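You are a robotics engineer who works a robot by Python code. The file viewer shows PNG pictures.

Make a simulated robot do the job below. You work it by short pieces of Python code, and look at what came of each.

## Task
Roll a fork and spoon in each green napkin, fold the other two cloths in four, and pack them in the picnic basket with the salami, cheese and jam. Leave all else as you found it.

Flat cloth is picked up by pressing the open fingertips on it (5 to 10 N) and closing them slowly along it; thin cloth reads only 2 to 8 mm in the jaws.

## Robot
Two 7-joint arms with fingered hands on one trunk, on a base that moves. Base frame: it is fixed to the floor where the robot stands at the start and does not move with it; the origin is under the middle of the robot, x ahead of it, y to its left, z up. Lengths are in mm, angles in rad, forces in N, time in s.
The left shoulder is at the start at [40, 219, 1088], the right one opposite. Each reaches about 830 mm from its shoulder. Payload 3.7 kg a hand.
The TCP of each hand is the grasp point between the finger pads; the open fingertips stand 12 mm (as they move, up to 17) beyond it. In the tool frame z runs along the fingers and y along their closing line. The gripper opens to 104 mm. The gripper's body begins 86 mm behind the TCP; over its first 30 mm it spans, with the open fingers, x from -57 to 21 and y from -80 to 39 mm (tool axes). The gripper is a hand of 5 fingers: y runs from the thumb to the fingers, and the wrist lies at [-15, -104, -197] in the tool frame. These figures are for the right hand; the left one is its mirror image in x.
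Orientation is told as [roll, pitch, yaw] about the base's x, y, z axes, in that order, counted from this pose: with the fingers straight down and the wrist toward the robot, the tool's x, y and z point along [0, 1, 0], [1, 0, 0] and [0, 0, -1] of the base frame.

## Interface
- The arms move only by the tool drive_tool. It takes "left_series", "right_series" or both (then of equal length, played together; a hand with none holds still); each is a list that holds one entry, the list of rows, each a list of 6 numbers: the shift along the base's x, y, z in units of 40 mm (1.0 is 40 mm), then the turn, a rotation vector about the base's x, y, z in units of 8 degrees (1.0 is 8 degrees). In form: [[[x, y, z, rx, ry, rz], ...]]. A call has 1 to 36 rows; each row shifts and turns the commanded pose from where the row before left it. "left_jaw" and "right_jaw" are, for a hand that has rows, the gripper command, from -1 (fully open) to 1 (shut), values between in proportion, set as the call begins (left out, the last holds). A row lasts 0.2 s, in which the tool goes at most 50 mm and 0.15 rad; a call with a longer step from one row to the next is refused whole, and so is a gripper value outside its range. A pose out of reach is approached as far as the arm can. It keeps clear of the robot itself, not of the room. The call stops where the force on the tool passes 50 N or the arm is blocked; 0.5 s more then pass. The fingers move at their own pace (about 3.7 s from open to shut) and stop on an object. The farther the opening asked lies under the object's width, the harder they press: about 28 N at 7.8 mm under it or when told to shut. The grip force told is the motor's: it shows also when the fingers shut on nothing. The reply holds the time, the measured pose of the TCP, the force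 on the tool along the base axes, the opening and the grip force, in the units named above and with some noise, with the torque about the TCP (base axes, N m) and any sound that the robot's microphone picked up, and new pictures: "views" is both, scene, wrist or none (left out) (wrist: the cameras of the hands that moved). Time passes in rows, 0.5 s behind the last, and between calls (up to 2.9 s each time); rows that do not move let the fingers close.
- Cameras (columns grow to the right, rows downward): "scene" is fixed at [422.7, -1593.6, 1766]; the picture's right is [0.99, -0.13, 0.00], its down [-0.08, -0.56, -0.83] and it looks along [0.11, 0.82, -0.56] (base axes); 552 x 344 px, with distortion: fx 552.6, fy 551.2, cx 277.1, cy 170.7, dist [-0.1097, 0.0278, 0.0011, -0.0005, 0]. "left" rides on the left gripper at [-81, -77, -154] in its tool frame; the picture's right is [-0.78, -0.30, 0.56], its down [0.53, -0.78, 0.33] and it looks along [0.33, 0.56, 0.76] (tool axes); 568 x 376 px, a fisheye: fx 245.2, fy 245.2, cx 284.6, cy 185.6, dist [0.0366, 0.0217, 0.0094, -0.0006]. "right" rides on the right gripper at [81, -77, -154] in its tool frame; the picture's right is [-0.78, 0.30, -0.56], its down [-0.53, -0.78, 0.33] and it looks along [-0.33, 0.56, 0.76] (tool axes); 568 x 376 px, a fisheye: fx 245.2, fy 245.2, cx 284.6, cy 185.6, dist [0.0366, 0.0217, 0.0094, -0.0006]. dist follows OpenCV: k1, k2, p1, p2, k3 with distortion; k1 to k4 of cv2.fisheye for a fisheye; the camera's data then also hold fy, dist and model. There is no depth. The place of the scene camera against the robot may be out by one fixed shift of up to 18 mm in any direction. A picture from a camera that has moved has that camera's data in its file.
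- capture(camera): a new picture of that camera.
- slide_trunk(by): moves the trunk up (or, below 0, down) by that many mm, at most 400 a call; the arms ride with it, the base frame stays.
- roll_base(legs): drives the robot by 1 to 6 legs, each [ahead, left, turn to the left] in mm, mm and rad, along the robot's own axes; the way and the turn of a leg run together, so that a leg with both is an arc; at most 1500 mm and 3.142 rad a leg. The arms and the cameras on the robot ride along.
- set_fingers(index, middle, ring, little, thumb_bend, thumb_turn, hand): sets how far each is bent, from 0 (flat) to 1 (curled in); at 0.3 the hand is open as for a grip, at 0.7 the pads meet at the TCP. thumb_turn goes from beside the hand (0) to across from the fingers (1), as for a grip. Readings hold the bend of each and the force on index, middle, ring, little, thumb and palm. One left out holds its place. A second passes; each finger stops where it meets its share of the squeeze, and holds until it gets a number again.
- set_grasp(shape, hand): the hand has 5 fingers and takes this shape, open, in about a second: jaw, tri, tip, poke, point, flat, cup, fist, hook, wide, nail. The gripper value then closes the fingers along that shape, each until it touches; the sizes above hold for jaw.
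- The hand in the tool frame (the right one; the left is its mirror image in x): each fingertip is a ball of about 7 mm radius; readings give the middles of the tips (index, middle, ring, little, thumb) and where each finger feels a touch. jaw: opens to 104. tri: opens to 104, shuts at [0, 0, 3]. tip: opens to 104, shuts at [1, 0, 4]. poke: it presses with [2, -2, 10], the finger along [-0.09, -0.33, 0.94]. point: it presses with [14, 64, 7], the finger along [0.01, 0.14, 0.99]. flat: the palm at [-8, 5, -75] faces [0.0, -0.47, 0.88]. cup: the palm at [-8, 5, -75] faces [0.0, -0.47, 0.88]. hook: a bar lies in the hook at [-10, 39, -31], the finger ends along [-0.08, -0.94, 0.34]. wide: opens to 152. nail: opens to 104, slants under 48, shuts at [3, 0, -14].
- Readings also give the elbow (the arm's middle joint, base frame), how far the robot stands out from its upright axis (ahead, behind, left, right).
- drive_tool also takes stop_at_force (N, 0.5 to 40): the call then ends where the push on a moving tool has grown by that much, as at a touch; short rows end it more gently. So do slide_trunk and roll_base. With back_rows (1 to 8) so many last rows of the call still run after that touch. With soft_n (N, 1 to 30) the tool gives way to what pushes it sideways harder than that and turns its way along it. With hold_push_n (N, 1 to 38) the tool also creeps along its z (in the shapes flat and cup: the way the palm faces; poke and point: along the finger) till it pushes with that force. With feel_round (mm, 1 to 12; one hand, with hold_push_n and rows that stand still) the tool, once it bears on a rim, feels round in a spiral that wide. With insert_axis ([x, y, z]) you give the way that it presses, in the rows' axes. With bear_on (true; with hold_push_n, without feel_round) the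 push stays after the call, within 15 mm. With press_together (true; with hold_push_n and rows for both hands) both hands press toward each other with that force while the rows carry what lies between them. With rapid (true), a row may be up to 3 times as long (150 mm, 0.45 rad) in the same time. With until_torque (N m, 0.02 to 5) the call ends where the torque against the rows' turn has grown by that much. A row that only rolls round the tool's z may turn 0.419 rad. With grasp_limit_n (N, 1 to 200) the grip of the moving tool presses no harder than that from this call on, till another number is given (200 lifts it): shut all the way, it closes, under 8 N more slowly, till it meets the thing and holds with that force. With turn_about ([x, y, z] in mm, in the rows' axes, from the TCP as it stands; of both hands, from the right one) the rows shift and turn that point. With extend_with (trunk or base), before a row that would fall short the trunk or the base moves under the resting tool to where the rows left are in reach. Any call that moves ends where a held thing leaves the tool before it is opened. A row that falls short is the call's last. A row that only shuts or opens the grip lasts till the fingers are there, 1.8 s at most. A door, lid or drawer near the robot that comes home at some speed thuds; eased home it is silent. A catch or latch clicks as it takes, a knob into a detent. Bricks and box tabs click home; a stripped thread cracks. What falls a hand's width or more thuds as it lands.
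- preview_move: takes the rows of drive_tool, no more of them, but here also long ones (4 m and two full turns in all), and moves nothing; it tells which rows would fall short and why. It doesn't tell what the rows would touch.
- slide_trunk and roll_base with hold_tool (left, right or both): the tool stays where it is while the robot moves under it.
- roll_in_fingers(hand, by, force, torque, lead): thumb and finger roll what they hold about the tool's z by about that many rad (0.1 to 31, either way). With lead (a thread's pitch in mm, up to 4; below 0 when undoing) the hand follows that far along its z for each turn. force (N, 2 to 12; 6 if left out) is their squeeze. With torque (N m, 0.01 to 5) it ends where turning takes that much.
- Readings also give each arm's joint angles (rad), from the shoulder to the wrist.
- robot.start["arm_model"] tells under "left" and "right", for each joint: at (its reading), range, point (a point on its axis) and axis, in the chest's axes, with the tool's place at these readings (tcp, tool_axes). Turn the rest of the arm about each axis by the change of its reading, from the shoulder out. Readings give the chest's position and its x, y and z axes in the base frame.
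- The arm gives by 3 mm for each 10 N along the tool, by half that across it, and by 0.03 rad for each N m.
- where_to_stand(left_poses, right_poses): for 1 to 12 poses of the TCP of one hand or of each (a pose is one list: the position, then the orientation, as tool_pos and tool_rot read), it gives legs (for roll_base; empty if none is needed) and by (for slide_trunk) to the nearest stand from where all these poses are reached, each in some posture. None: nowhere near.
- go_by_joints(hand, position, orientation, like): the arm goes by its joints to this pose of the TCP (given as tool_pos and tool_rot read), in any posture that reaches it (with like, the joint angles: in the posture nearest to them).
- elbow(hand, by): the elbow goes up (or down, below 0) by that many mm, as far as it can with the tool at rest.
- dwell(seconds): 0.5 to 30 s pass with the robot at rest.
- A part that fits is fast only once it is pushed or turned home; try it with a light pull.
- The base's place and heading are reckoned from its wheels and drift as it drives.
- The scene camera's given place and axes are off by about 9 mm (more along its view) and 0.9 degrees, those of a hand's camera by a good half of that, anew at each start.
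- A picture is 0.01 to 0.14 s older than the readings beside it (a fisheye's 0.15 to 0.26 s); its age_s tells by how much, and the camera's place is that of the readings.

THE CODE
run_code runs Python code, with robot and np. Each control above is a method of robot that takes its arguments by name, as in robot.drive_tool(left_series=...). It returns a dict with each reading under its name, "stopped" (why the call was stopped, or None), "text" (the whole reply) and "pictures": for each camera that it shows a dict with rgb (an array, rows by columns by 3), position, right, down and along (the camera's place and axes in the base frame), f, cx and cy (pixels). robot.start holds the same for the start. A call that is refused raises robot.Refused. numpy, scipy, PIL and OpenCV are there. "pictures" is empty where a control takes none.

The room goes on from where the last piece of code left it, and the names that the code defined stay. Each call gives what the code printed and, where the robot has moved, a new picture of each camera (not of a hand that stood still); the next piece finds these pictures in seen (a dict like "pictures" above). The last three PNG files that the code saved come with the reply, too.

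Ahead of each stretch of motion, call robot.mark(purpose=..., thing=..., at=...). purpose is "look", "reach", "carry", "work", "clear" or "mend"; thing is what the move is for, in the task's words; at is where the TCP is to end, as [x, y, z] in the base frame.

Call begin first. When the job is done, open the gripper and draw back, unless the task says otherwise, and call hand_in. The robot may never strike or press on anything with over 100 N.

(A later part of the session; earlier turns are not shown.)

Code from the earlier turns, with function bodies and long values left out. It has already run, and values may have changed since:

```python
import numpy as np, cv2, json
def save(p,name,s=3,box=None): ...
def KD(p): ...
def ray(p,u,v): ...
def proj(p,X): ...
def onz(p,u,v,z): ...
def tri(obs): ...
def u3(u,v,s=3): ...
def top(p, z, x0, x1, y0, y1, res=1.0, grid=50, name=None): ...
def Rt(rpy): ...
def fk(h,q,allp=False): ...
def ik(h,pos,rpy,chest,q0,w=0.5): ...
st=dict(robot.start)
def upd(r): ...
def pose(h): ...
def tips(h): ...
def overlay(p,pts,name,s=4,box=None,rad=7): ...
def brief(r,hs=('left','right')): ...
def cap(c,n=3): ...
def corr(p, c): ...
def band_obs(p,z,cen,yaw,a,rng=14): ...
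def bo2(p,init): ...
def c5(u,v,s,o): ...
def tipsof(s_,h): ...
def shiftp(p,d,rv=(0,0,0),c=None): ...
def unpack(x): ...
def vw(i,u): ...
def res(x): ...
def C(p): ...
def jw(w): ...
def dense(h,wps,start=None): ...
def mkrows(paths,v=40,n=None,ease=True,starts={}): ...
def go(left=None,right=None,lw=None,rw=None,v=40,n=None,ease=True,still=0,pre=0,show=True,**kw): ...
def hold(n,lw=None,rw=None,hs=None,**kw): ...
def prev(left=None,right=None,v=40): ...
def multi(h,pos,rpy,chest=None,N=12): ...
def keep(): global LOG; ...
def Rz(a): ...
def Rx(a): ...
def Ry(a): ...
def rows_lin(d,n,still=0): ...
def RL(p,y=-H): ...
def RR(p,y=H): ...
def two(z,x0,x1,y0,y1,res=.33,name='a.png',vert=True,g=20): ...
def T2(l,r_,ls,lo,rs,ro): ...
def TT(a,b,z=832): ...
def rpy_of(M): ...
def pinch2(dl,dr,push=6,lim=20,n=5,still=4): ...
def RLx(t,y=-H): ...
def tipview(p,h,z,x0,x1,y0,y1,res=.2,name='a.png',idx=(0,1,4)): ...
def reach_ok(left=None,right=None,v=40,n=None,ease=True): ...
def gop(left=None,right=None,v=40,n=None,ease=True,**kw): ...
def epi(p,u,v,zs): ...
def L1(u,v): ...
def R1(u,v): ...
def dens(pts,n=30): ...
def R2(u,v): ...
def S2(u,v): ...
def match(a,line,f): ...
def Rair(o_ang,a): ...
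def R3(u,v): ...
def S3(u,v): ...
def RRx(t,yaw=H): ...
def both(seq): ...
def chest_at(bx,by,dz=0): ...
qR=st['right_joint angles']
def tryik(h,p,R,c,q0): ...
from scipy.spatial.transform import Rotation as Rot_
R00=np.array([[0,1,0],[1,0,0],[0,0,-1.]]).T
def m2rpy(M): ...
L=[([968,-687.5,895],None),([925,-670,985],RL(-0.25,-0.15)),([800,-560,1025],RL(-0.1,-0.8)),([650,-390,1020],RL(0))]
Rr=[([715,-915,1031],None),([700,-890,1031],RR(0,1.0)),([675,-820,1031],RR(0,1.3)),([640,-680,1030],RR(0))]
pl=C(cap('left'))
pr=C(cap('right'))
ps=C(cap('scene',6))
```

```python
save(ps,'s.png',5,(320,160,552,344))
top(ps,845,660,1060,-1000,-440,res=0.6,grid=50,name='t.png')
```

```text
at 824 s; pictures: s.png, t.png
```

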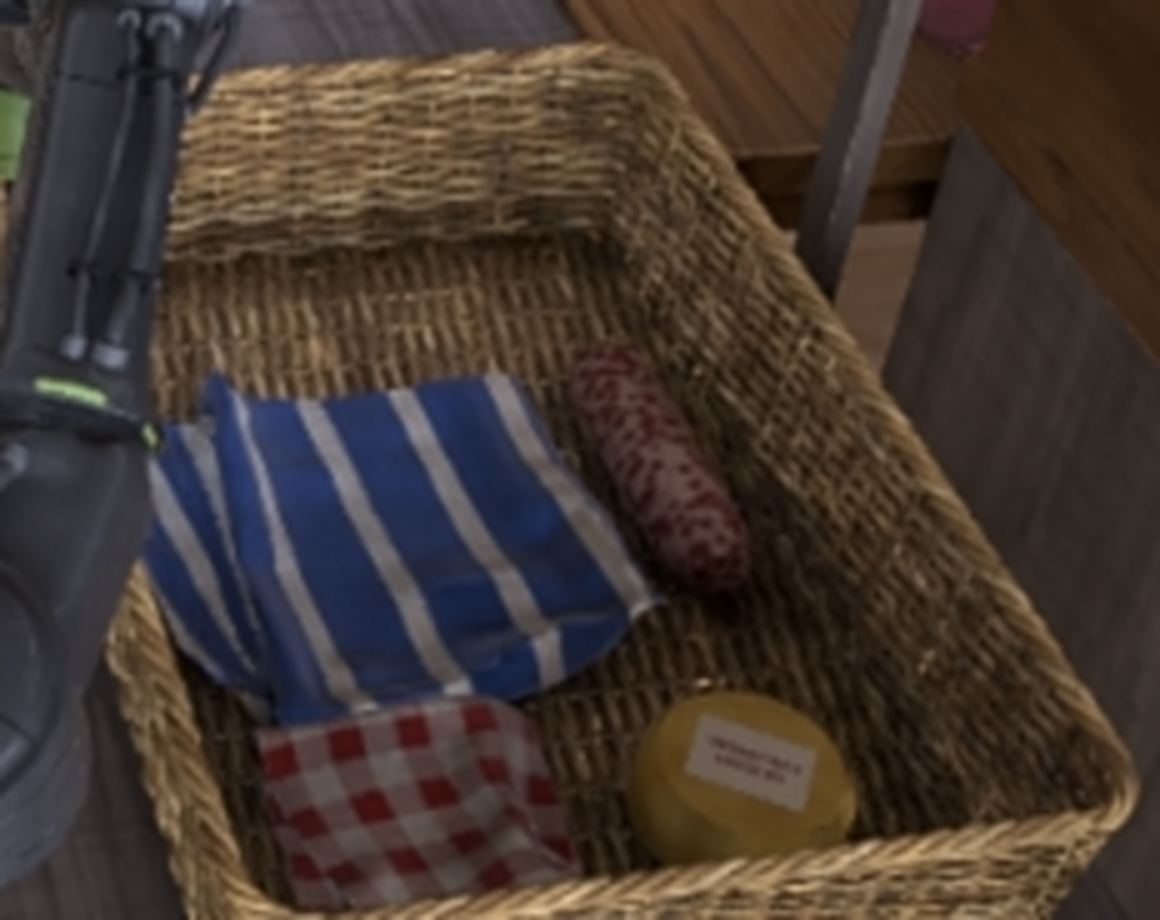

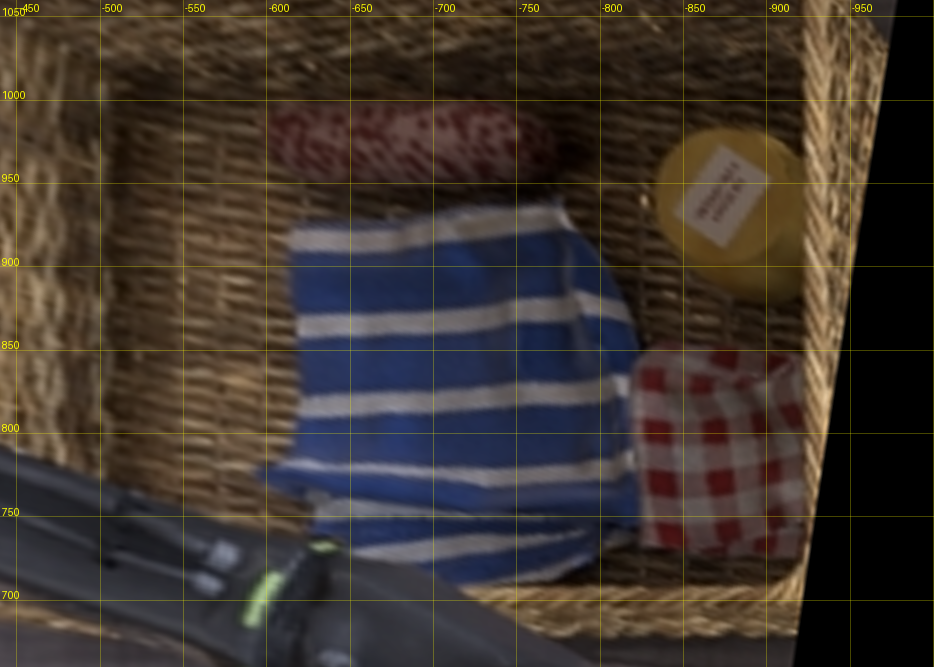

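```python
robot.mark(purpose='reach', thing='rolled green napkins', at=[640,297,835])
r=robot.roll_base(legs=[[6,680,-0.005]]); upd(r); brief(r)
r=robot.set_grasp(shape='jaw',hand='left'); upd(r)
r=robot.set_grasp(shape='jaw',hand='right'); upd(r); brief(r)
print(st['robot x, y, heading'], st['chest position'])
pl=C(cap('left')); pr=C(cap('right')); ps=C(cap('scene',6))
save(pl,'l.png',2)
two(835,480,820,60,400,0.5,'t.png',False)
```

```text
t 828.4 stopped None
  left [651.7, 282.6, 1019.8] [-0.002, 0.0, -1.573] F [0.4, -0.3, 0.1] w 53.2 gf 0.1 ff [0.1, 0.1, 0.0, 0.0, 0.1, 0.0] q [1.39, 1.1, -1.05, 1.97, 2.05, -1.42, -0.67] el [470.1, 581.1, 1115.0]
  right [640.1, -6.6, 1030.1] [0.004, 0.002, 1.566] F [-0.2, 0.3, -0.1] w 108.8 gf 0.1 ff [0.1, 0.1, 0.0, 0.0, 0.0, 0.0] q [1.46, 0.84, -1.1, 2.05, 1.9, -1.34, -0.34] el [539.0, -357.2, 1118.0]
t 830.4 stopped None
  left [651.8, 283.7, 1019.7] [-0.002, -0.002, -1.573] F [0.3, -0.2, 0.0] w 94.8 gf 0.0 ff [0.0, 0.1, 0.1, 0.0, 0.1, 0.0] q [1.39, 1.1, -1.05, 1.97, 2.05, -1.43, -0.68] el [470.1, 581.1, 1115.0]
  right [640.3, -5.7, 1030.1] [0.004, 0.002, 1.566] F [-0.2, 0.3, 0.0] w 96.2 gf 0.1 ff [0.0, 0.0, 0.1, 0.0, 0.0, 0.1] q [1.46, 0.84, -1.1, 2.05, 1.9, -1.34, -0.34] el [539.0, -356.9, 1118.1]
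[273.6, 84.3, 0.006] [275.7, 86.6, 1133.5]
at 834 s; pictures: scene, right, left, l.png, t.png
```

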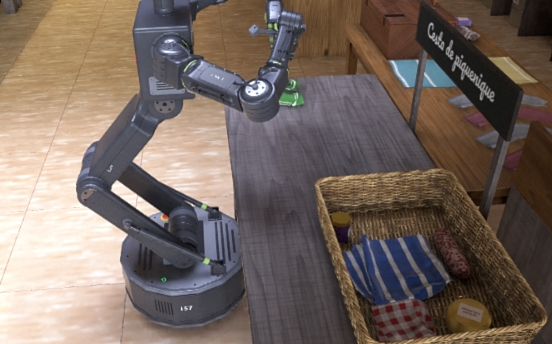

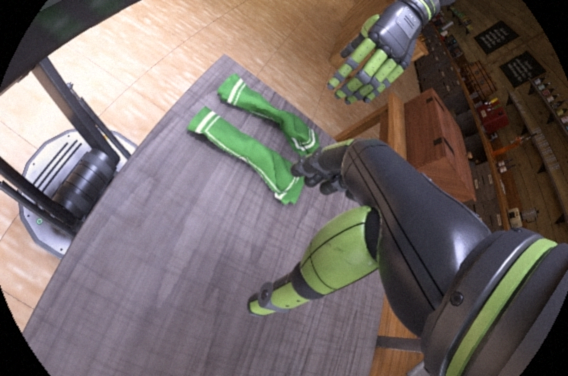

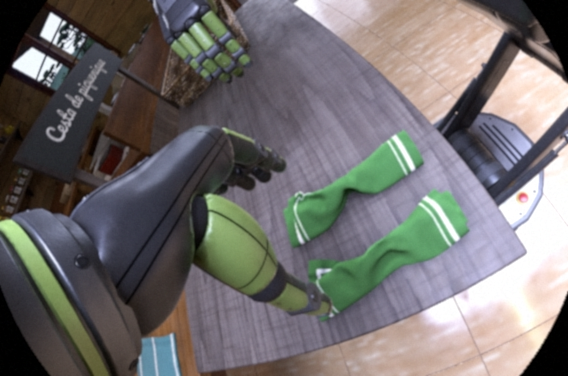

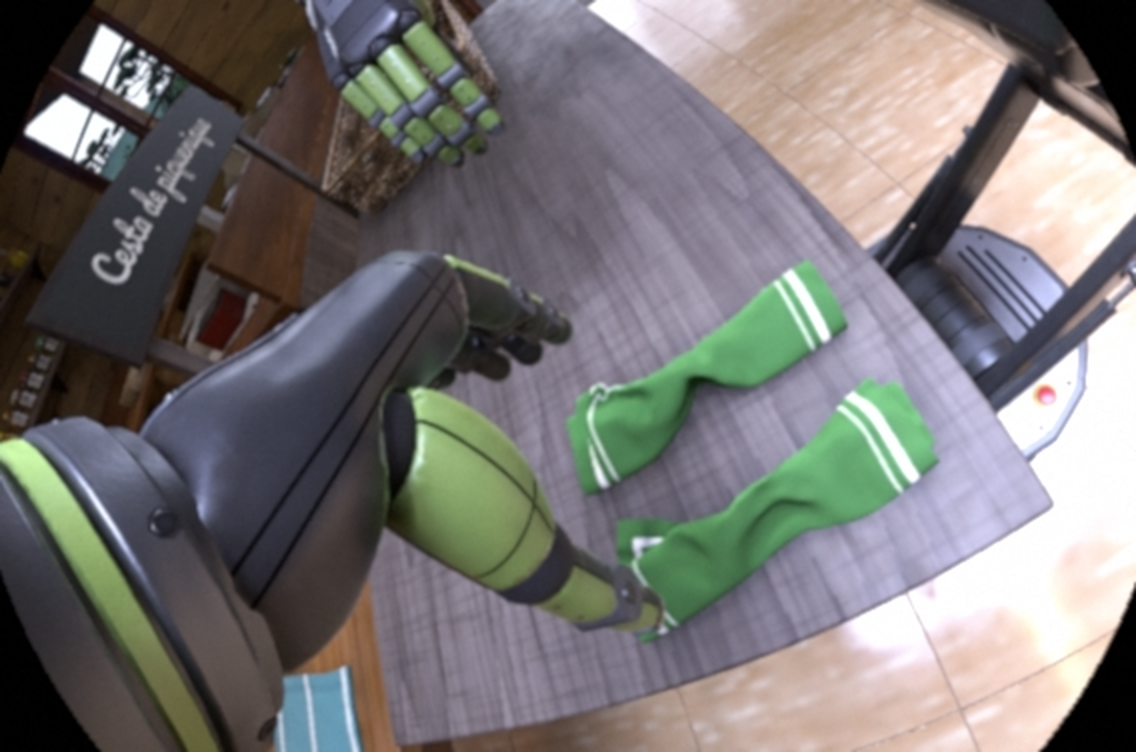

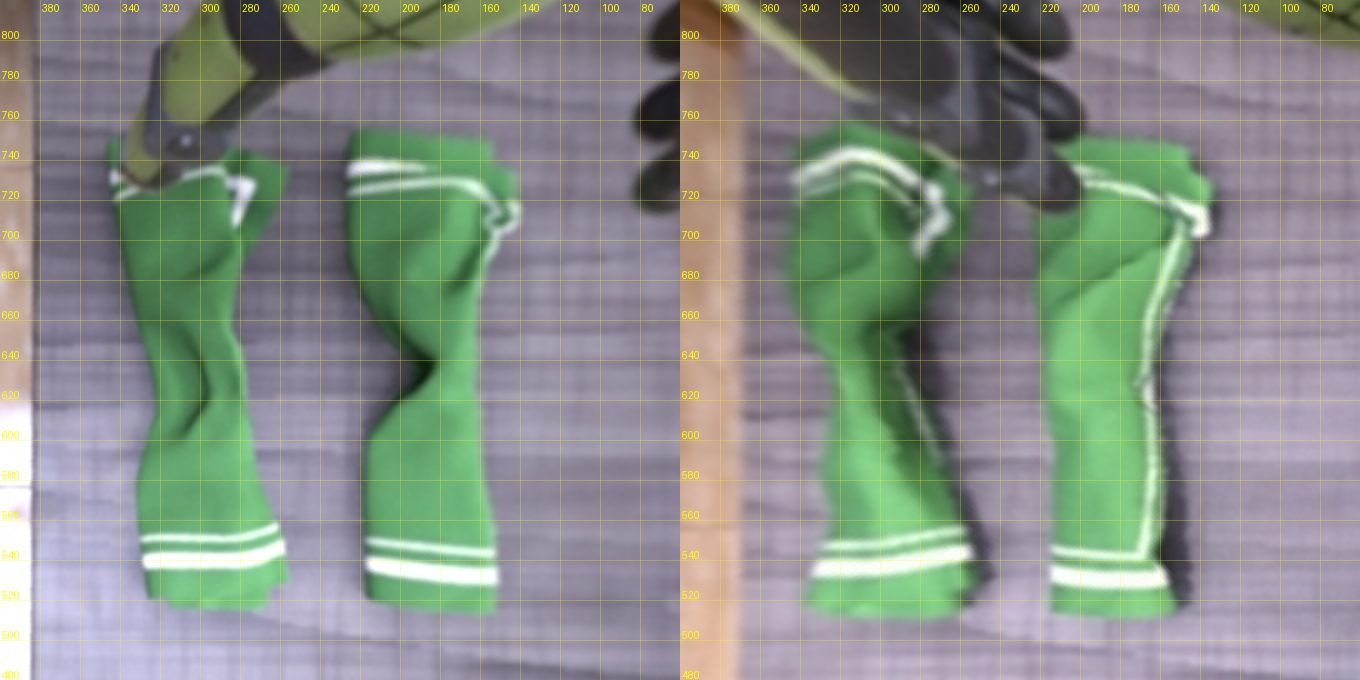

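```python
pr=C(cap('right',4)); pl=C(cap('left',4))
save(pr,'r.png',8,(175,60,335,215)); save(pl,'l.png',6,(270,115,480,335))
```

```text
at 838 s; pictures: r.png, l.png
```

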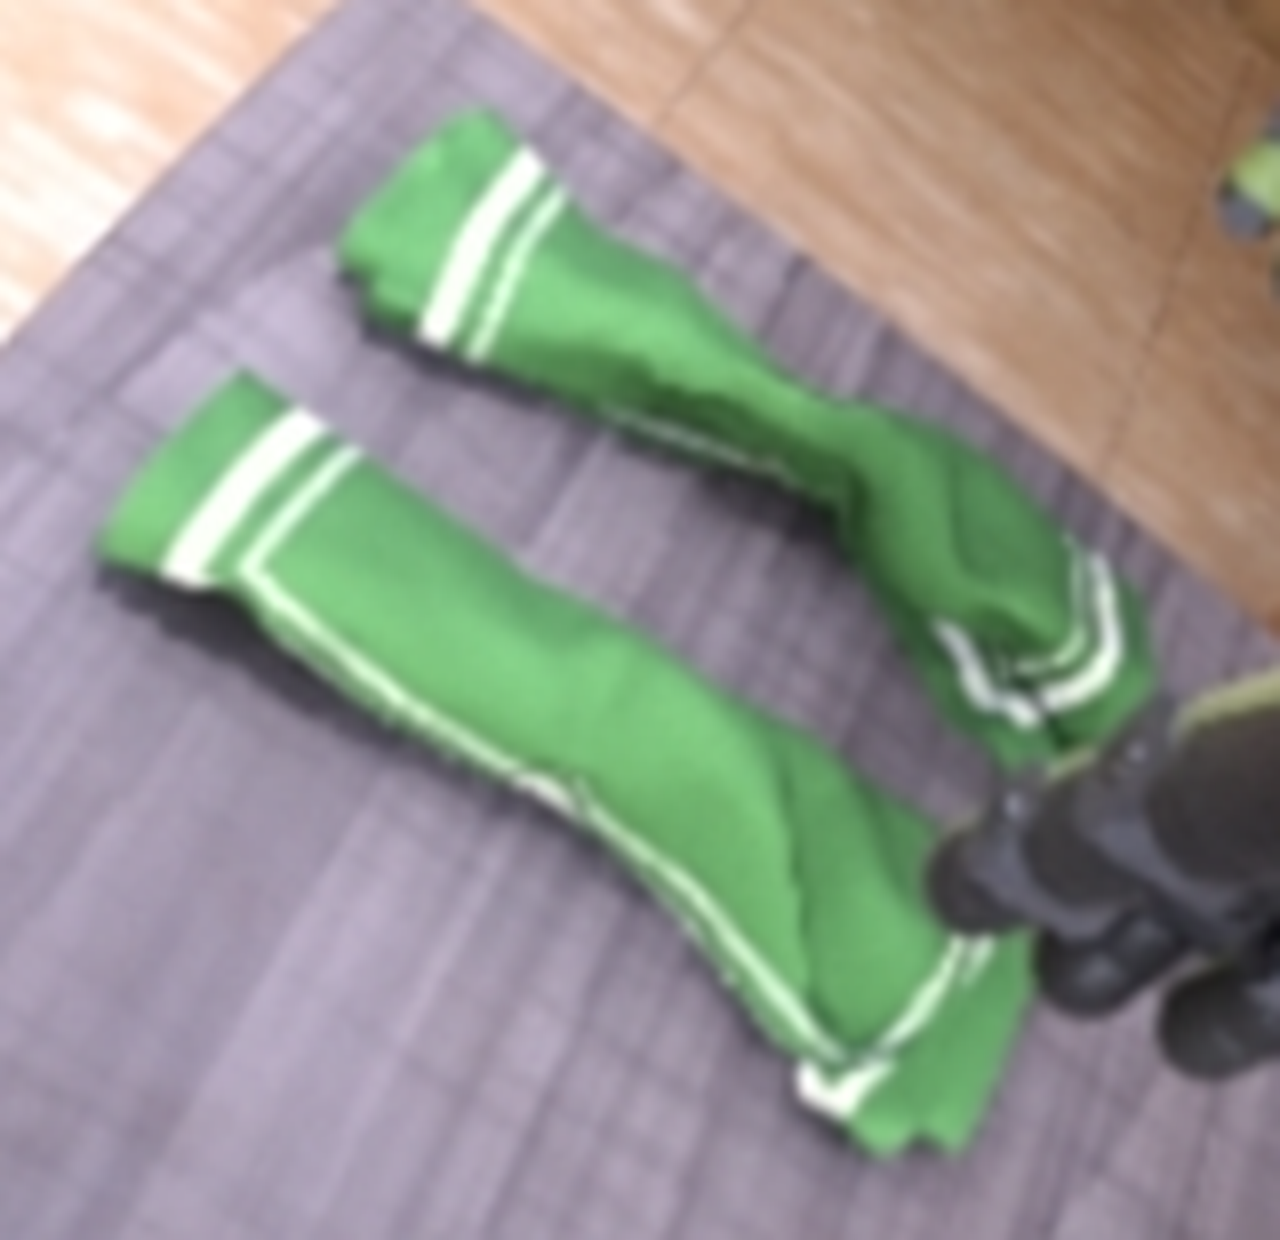

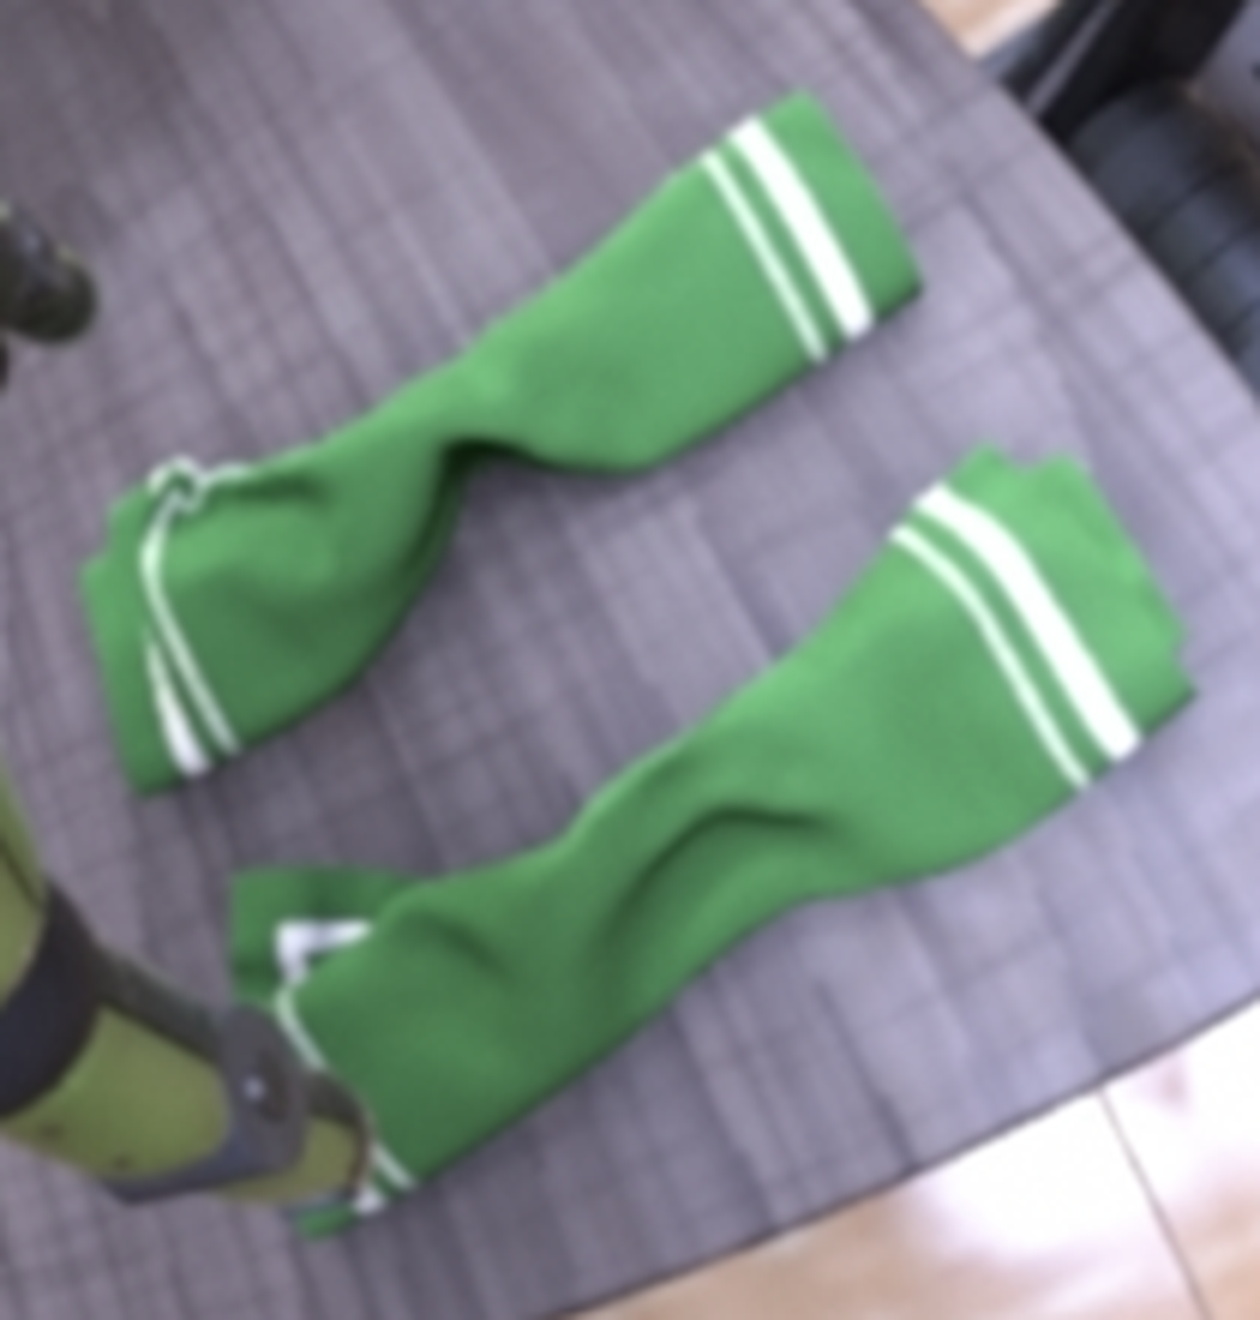

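```python
robot.mark(purpose='reach', thing='rolled green napkin (far one)', at=[634,300,834.5])
r=gop(left=[([640,296,930],RL(0)),([634,300,862],RL(0)),([634,300,845],RL(0))], lw=70, v=36)
pl=C(cap('left')); pr=C(cap('right'))
save(pl,'l.png',2); save(pr,'r.png',5,(170,30,400,230))
```

```text
t 839.9 stopped None
  left [633.6, 300.0, 844.4] [0.003, 0.003, -1.572] F [0.3, 0.1, 0.2] w 70.0 gf 0.0 ff [0.0, 0.0, 0.0, 0.0, 0.0, 0.0] q [1.01, 1.21, -1.22, 2.02, 1.83, -1.06, -0.94] el [427.0, 595.1, 1070.9]
at 842 s; pictures: scene, left, l.png, r.png
```

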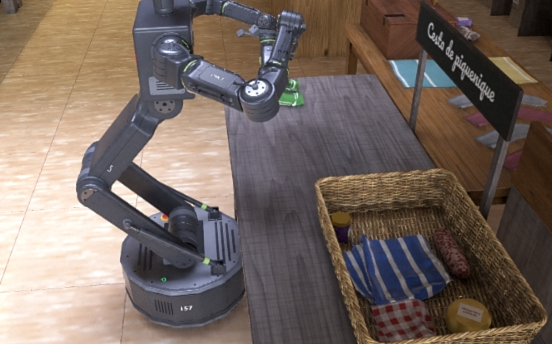

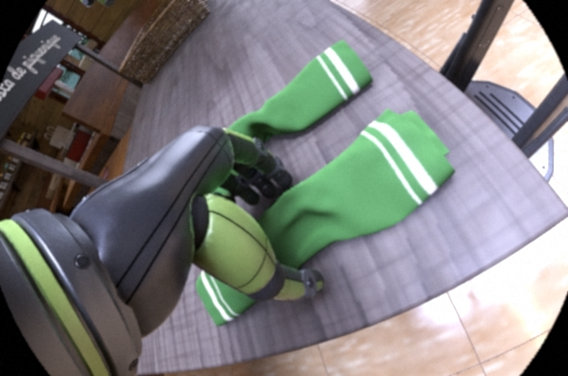

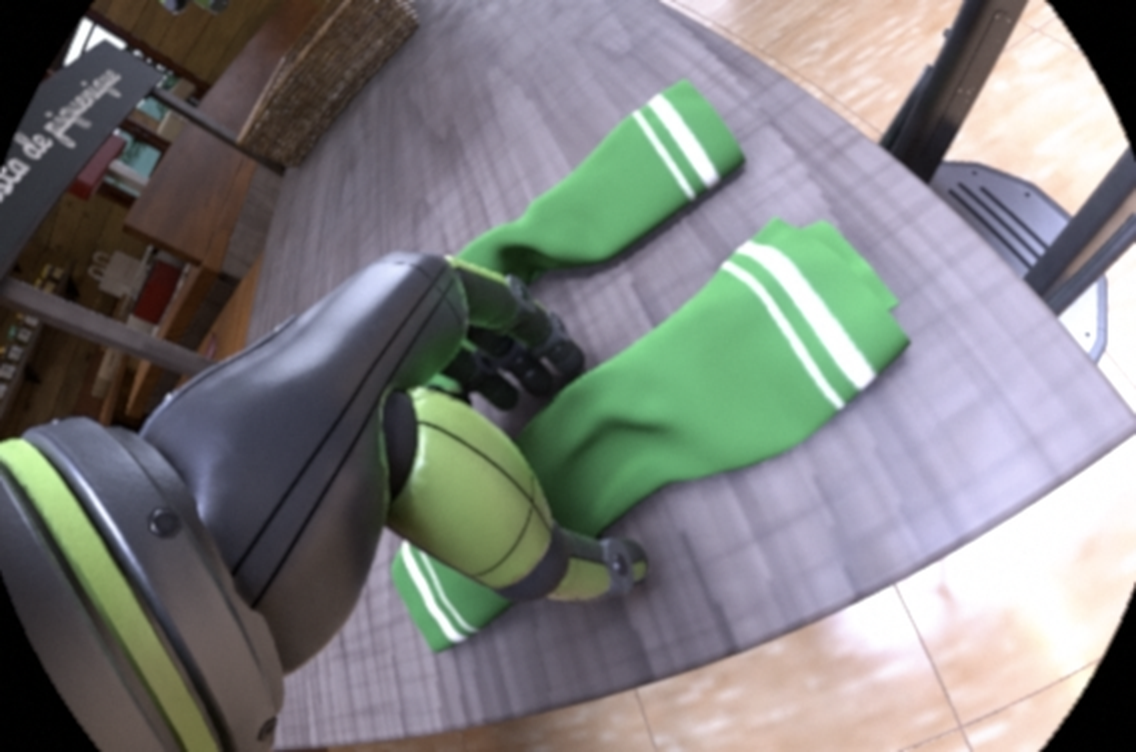

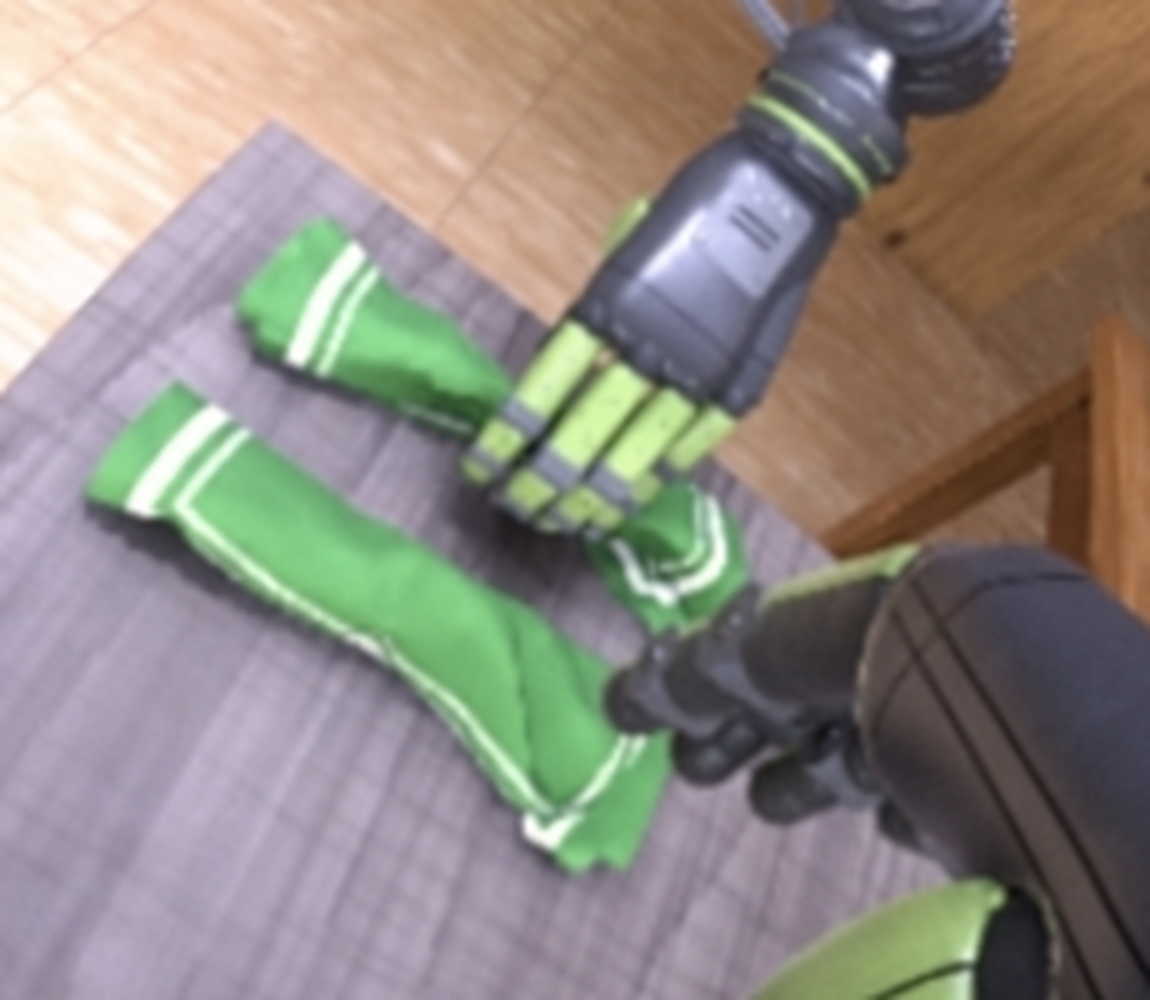

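```python
r=go(left=[([634,300,834.5],RL(0))], n=3, stop_at_force=3.5)
r=hold(9,lw=0,hs=['left'],grasp_limit_n=10)
r=hold(3,lw=0,hs=['left'],grasp_limit_n=16)
print(st['left_fingertips'], st.get('left_touch'))
pl=C(cap('left')); pr=C(cap('right'))
save(pl,'l.png',2); save(pr,'r.png',5,(170,30,400,230))
```

```text
t 844.7 stopped None
  left [633.9, 299.5, 835.5] [0.002, 0.002, -1.572] F [0.4, -0.1, 0.2] w 70.0 gf 0.1 ff [0.1, 0.0, 0.0, 0.0, 0.0, 0.0] q [1.0, 1.2, -1.23, 2.01, 1.82, -1.05, -0.96] el [427.1, 594.0, 1066.9]
t 849.6 stopped None
  left [633.6, 299.5, 836.9] [0.0, -0.007, -1.571] F [-0.3, -0.9, 3.7] w 0.0 gf 5.1 ff [0.1, 0.0, 0.0, 0.1, 4.0, 0.0] q [1.0, 1.2, -1.23, 2.0, 1.83, -1.05, -0.96] el [426.0, 594.9, 1068.1]
t 850.4 stopped None
  left [633.6, 299.5, 836.9] [0.0, -0.007, -1.571] F [-0.2, -0.7, 3.9] w 0.0 gf 5.0 ff [0.0, 0.0, 0.0, 0.0, 3.9, 0.0] q [1.0, 1.2, -1.23, 2.0, 1.83, -1.05, -0.96] el [426.0, 594.9, 1068.1]
[[-7.3, 4.8, 4.6], [11.5, 3.8, 3.6], [27.5, 0.3, -0.6], [42.1, 1.7, -12.8], [0.3, -16.4, 5.7]] [None, None, None, None, [0.5, -10.6, 7.2]]
at 852 s; pictures: scene, left, l.png, r.png
```

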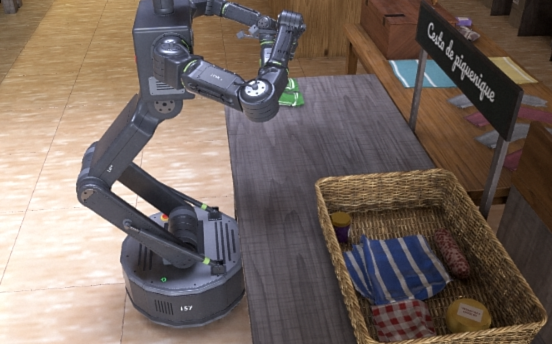

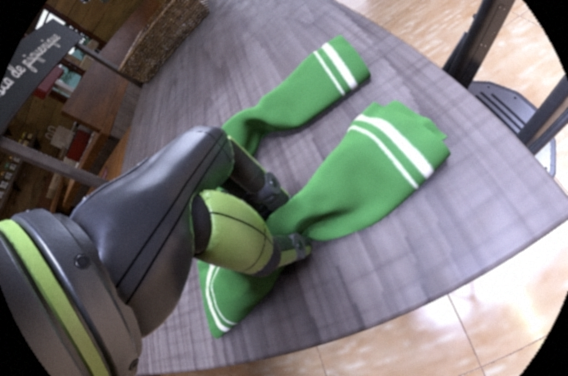

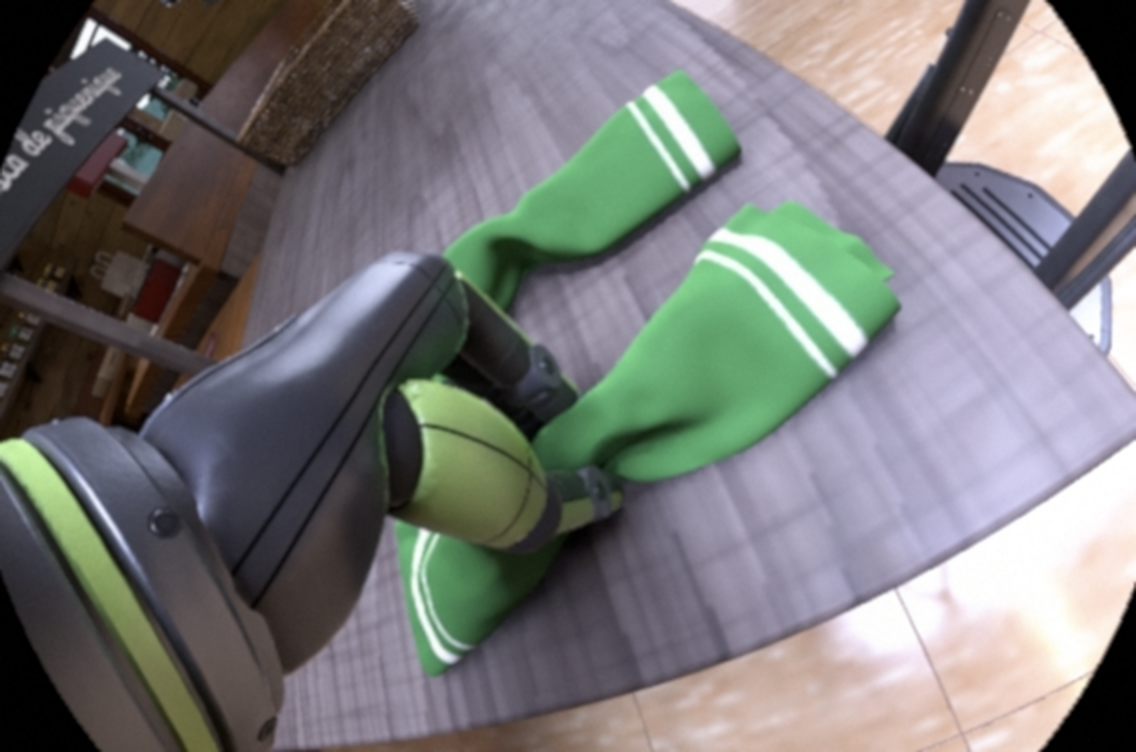

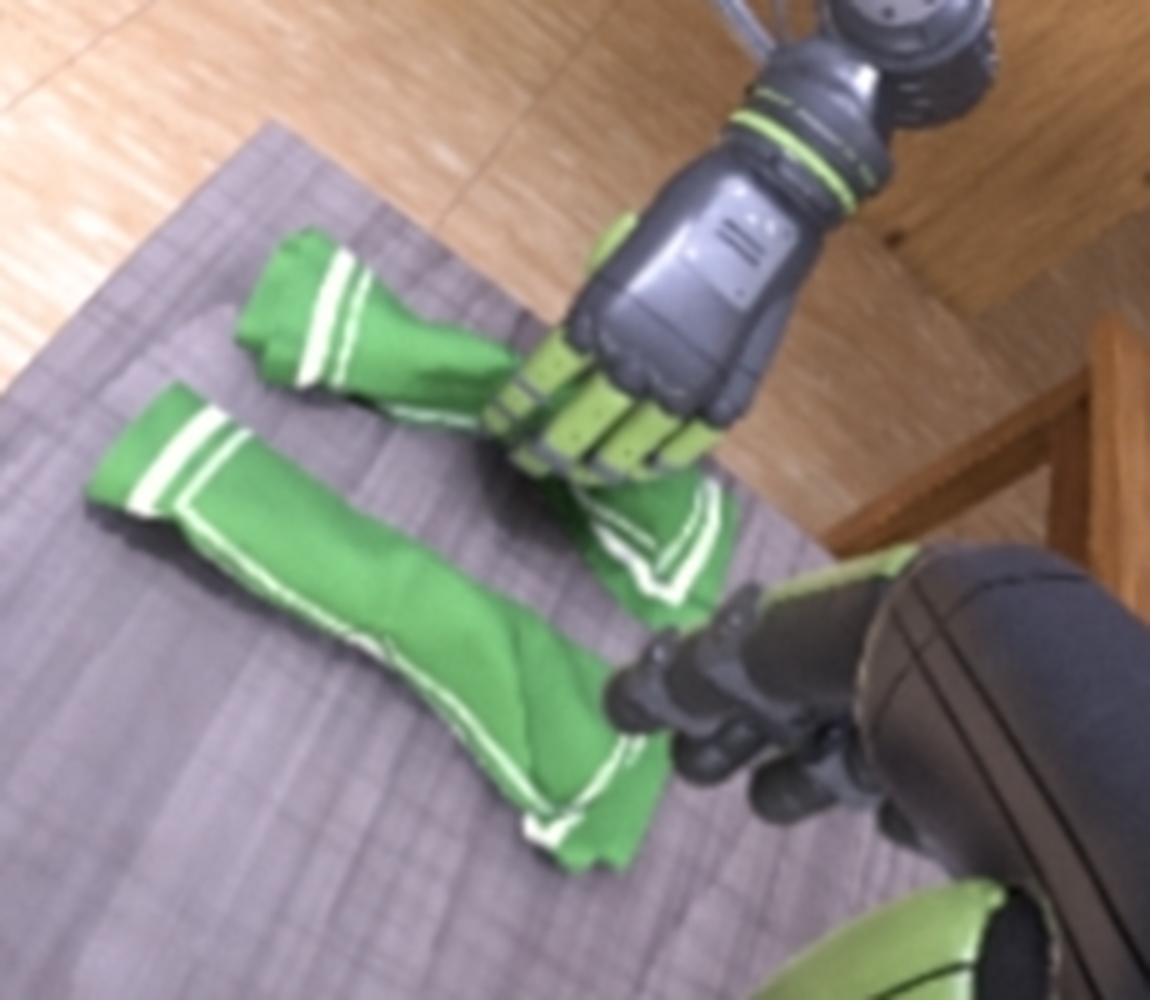

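```python
robot.mark(purpose='carry', thing='rolled green napkin (far one)', at=[880,-572,851])
r=go(left=[([634,300,839],RL(0))], n=2, still=2, ease=False)
print(st['left_fingertips'], st.get('left_touch'), st.get('left_mean force'))
pl=C(cap('left')); pr=C(cap('right'))
save(pl,'l.png',2); save(pr,'r.png',5,(170,30,400,230))
```

```text
t 853.4 stopped None
  left [634.1, 300.0, 838.0] [0.002, 0.001, -1.571] F [0.2, -0.5, 3.2] w 0.0 gf 4.6 ff [0.0, 0.0, 0.1, 0.0, 2.6, 0.0] q [1.0, 1.2, -1.23, 2.01, 1.82, -1.05, -0.95] el [427.0, 594.9, 1067.8]
[[-7.4, 4.1, 5.0], [10.7, 3.3, 4.0], [27.5, 0.3, -0.6], [42.1, 1.7, -12.8], [0.3, -16.4, 5.7]] [None, None, None, None, [0.5, -11.0, 7.7]] [0.17, -0.57, 2.85]
at 855 s; pictures: scene, l.png, r.png
```

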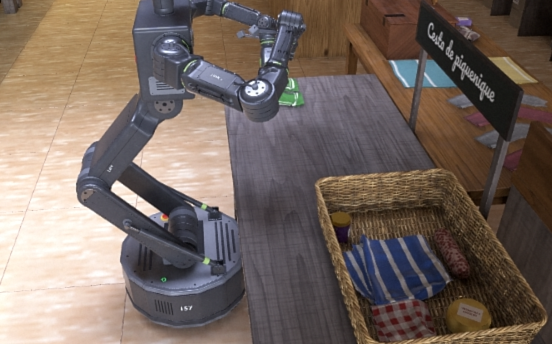

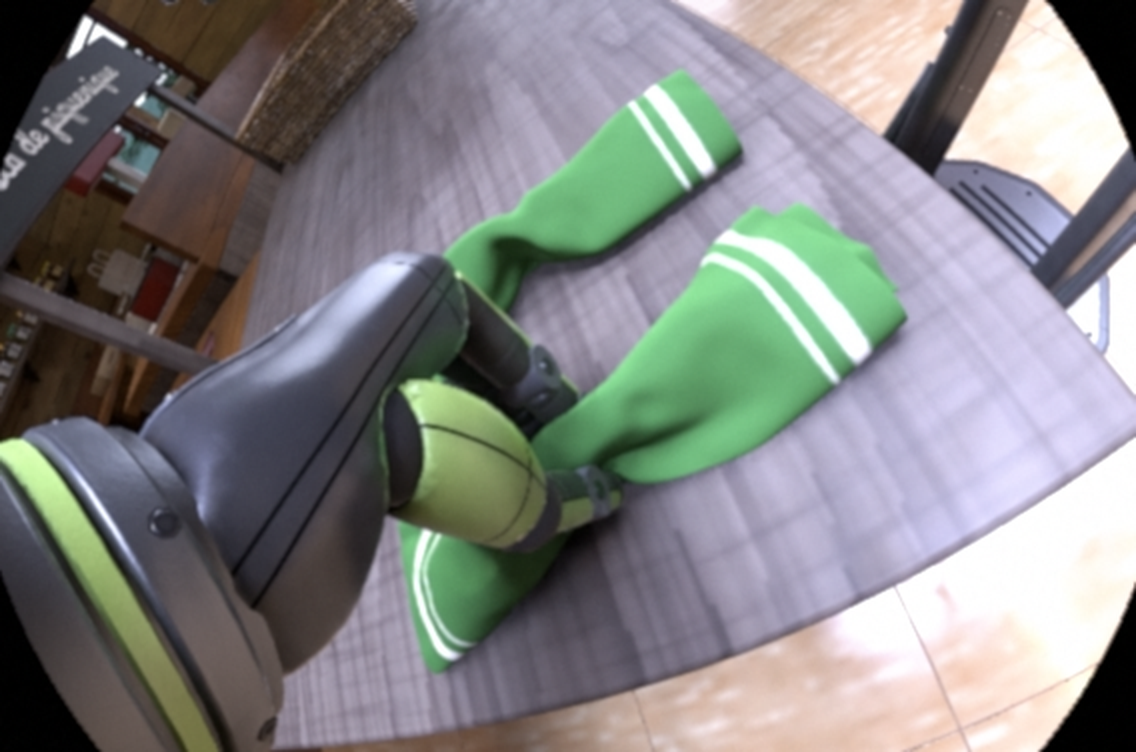

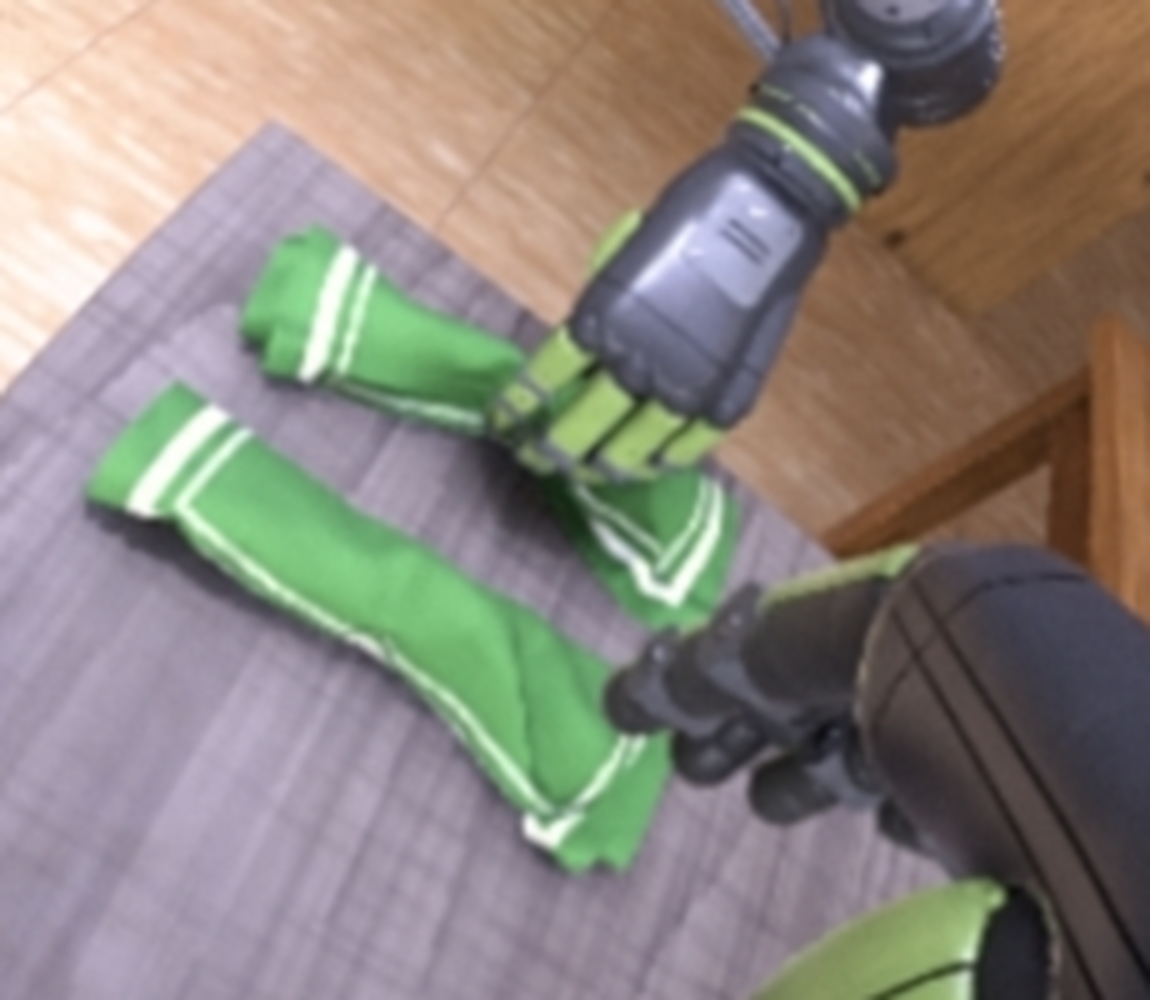

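```python
r=go(left=[([634,300,845],RL(0))], n=3, still=4, ease=False, lw=0)
print(st['left_fingertips'], st.get('left_touch'), st.get('left_mean force'))
pl=C(cap('left')); pr=C(cap('right'))
save(pl,'l.png',2); save(pr,'r.png',5,(170,30,400,230))
```

```text
t 860.0 stopped None
  left [634.4, 300.3, 843.9] [-0.009, 0.002, -1.571] F [0.5, -0.1, -0.6] w 0.0 gf 9.2 ff [0.0, 0.0, 0.1, 0.0, 0.1, 0.0] q [1.01, 1.2, -1.22, 2.0, 1.83, -1.08, -0.94] el [428.1, 594.2, 1069.2]
[[-7.7, 4.4, 4.1], [9.5, 3.8, 4.6], [27.2, -0.1, 0.3], [42.1, 1.7, -12.8], [-0.3, -11.2, 4.1]] [None, None, None, None, [0.5, -11.0, 7.7]] [0.39, 0.0, -0.64]
at 862 s; pictures: scene, left, l.png, r.png
```

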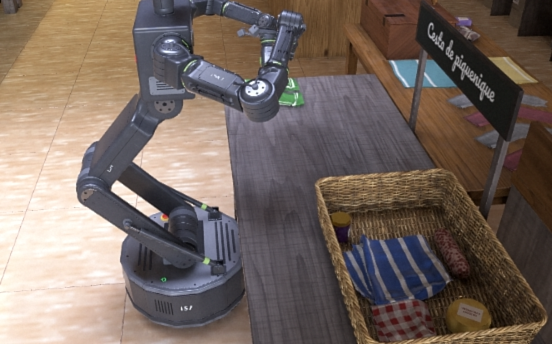

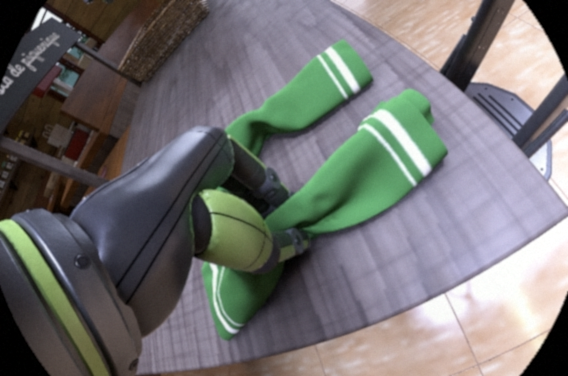

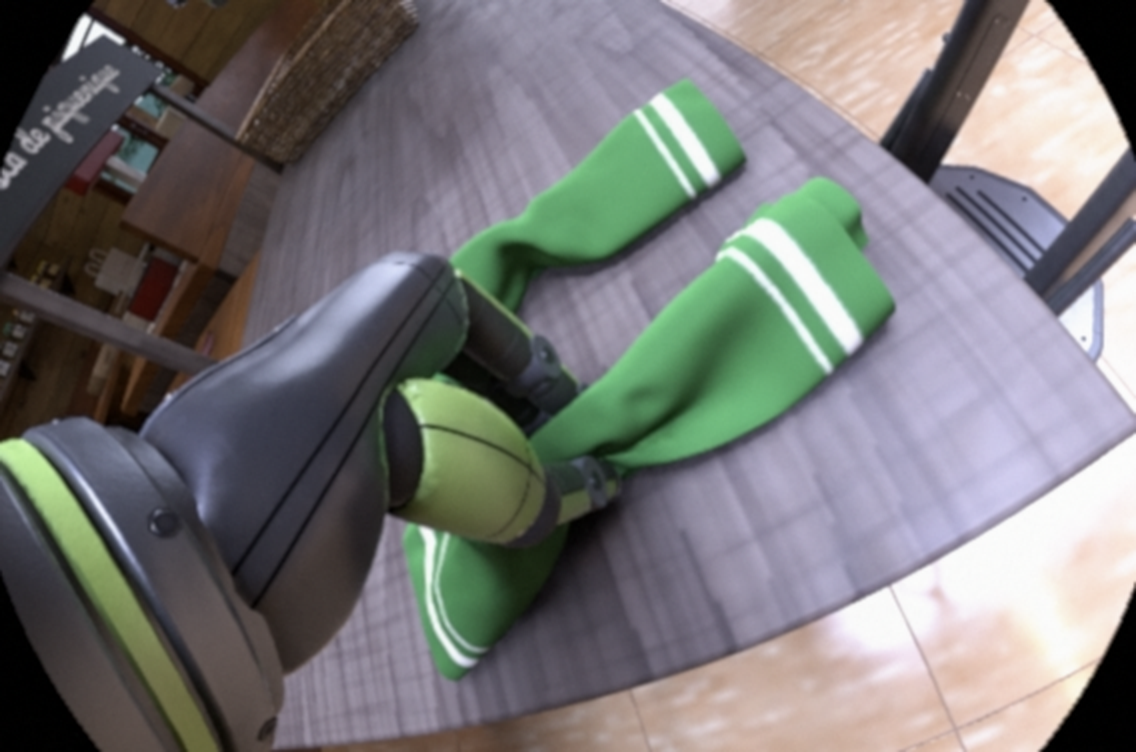

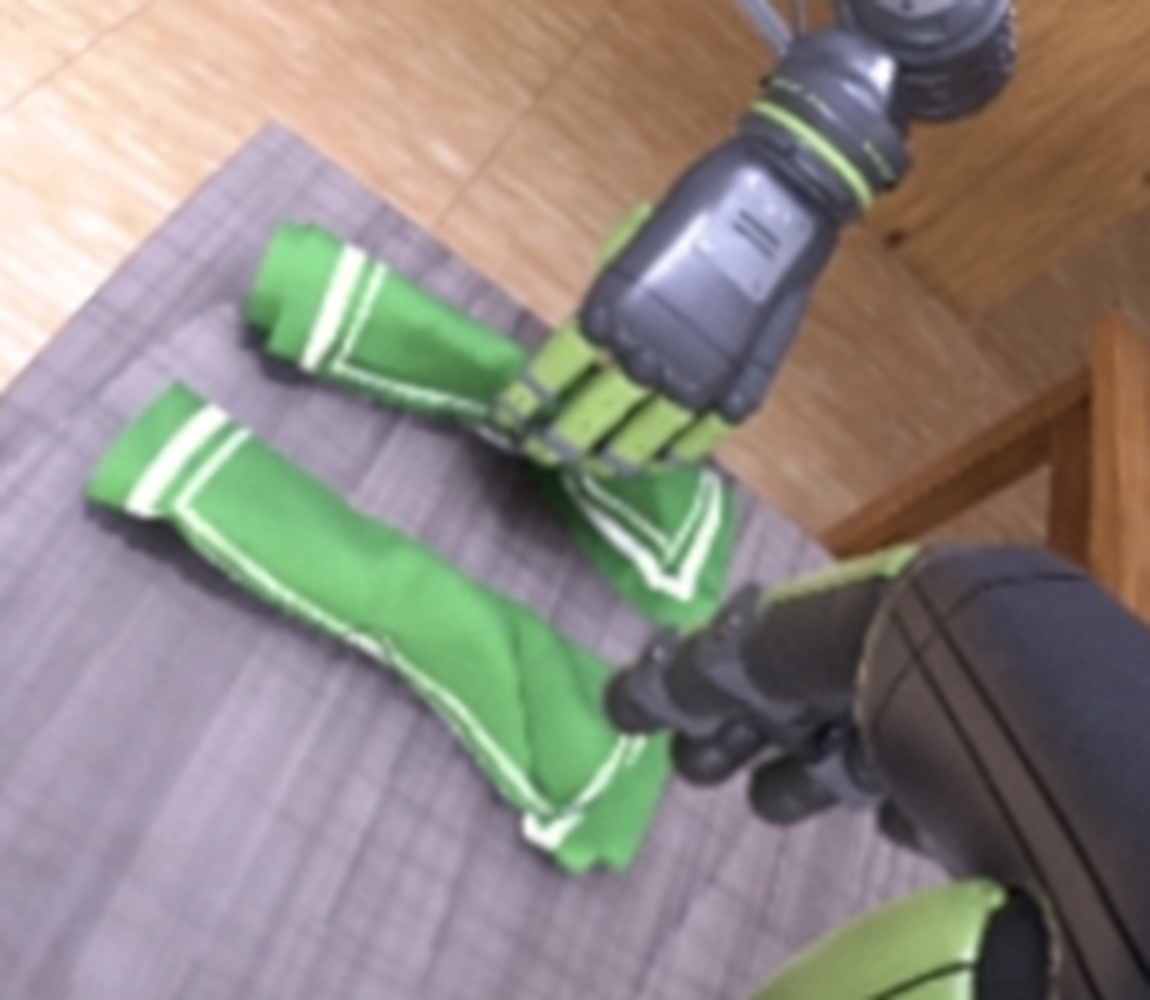

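```python
print(pose('left')[0], st['time_s'])
r=go(left=[([634,300,880],RL(0))], n=6, still=3, ease=False)
print(st['left_fingertips'], st.get('left_mean force'), st['left_moment'])
pl=C(cap('left')); pr=C(cap('right'))
save(pl,'l.png',2); save(pr,'r.png',5,(170,30,400,230))
```

```text
[634.4 300.3 843.9] 860.0
t 865.7 stopped None
  left [633.4, 299.9, 880.1] [0.0, 0.0, -1.573] F [0.3, -0.4, -1.1] w 0.0 gf 16.1 ff [0.0, 0.0, 0.1, 0.0, 0.0, 0.0] q [1.07, 1.22, -1.17, 2.05, 1.87, -1.14, -0.89] el [426.1, 597.1, 1080.1]
[[-5.1, 3.6, 4.1], [10.1, 2.4, 3.4], [27.2, -0.1, 0.3], [42.1, 1.7, -12.8], [-0.3, -11.2, 4.1]] [0.25, -0.16, -0.98] [0.03, 0.04, -0.05]
at 868 s; pictures: scene, left, l.png, r.png
```

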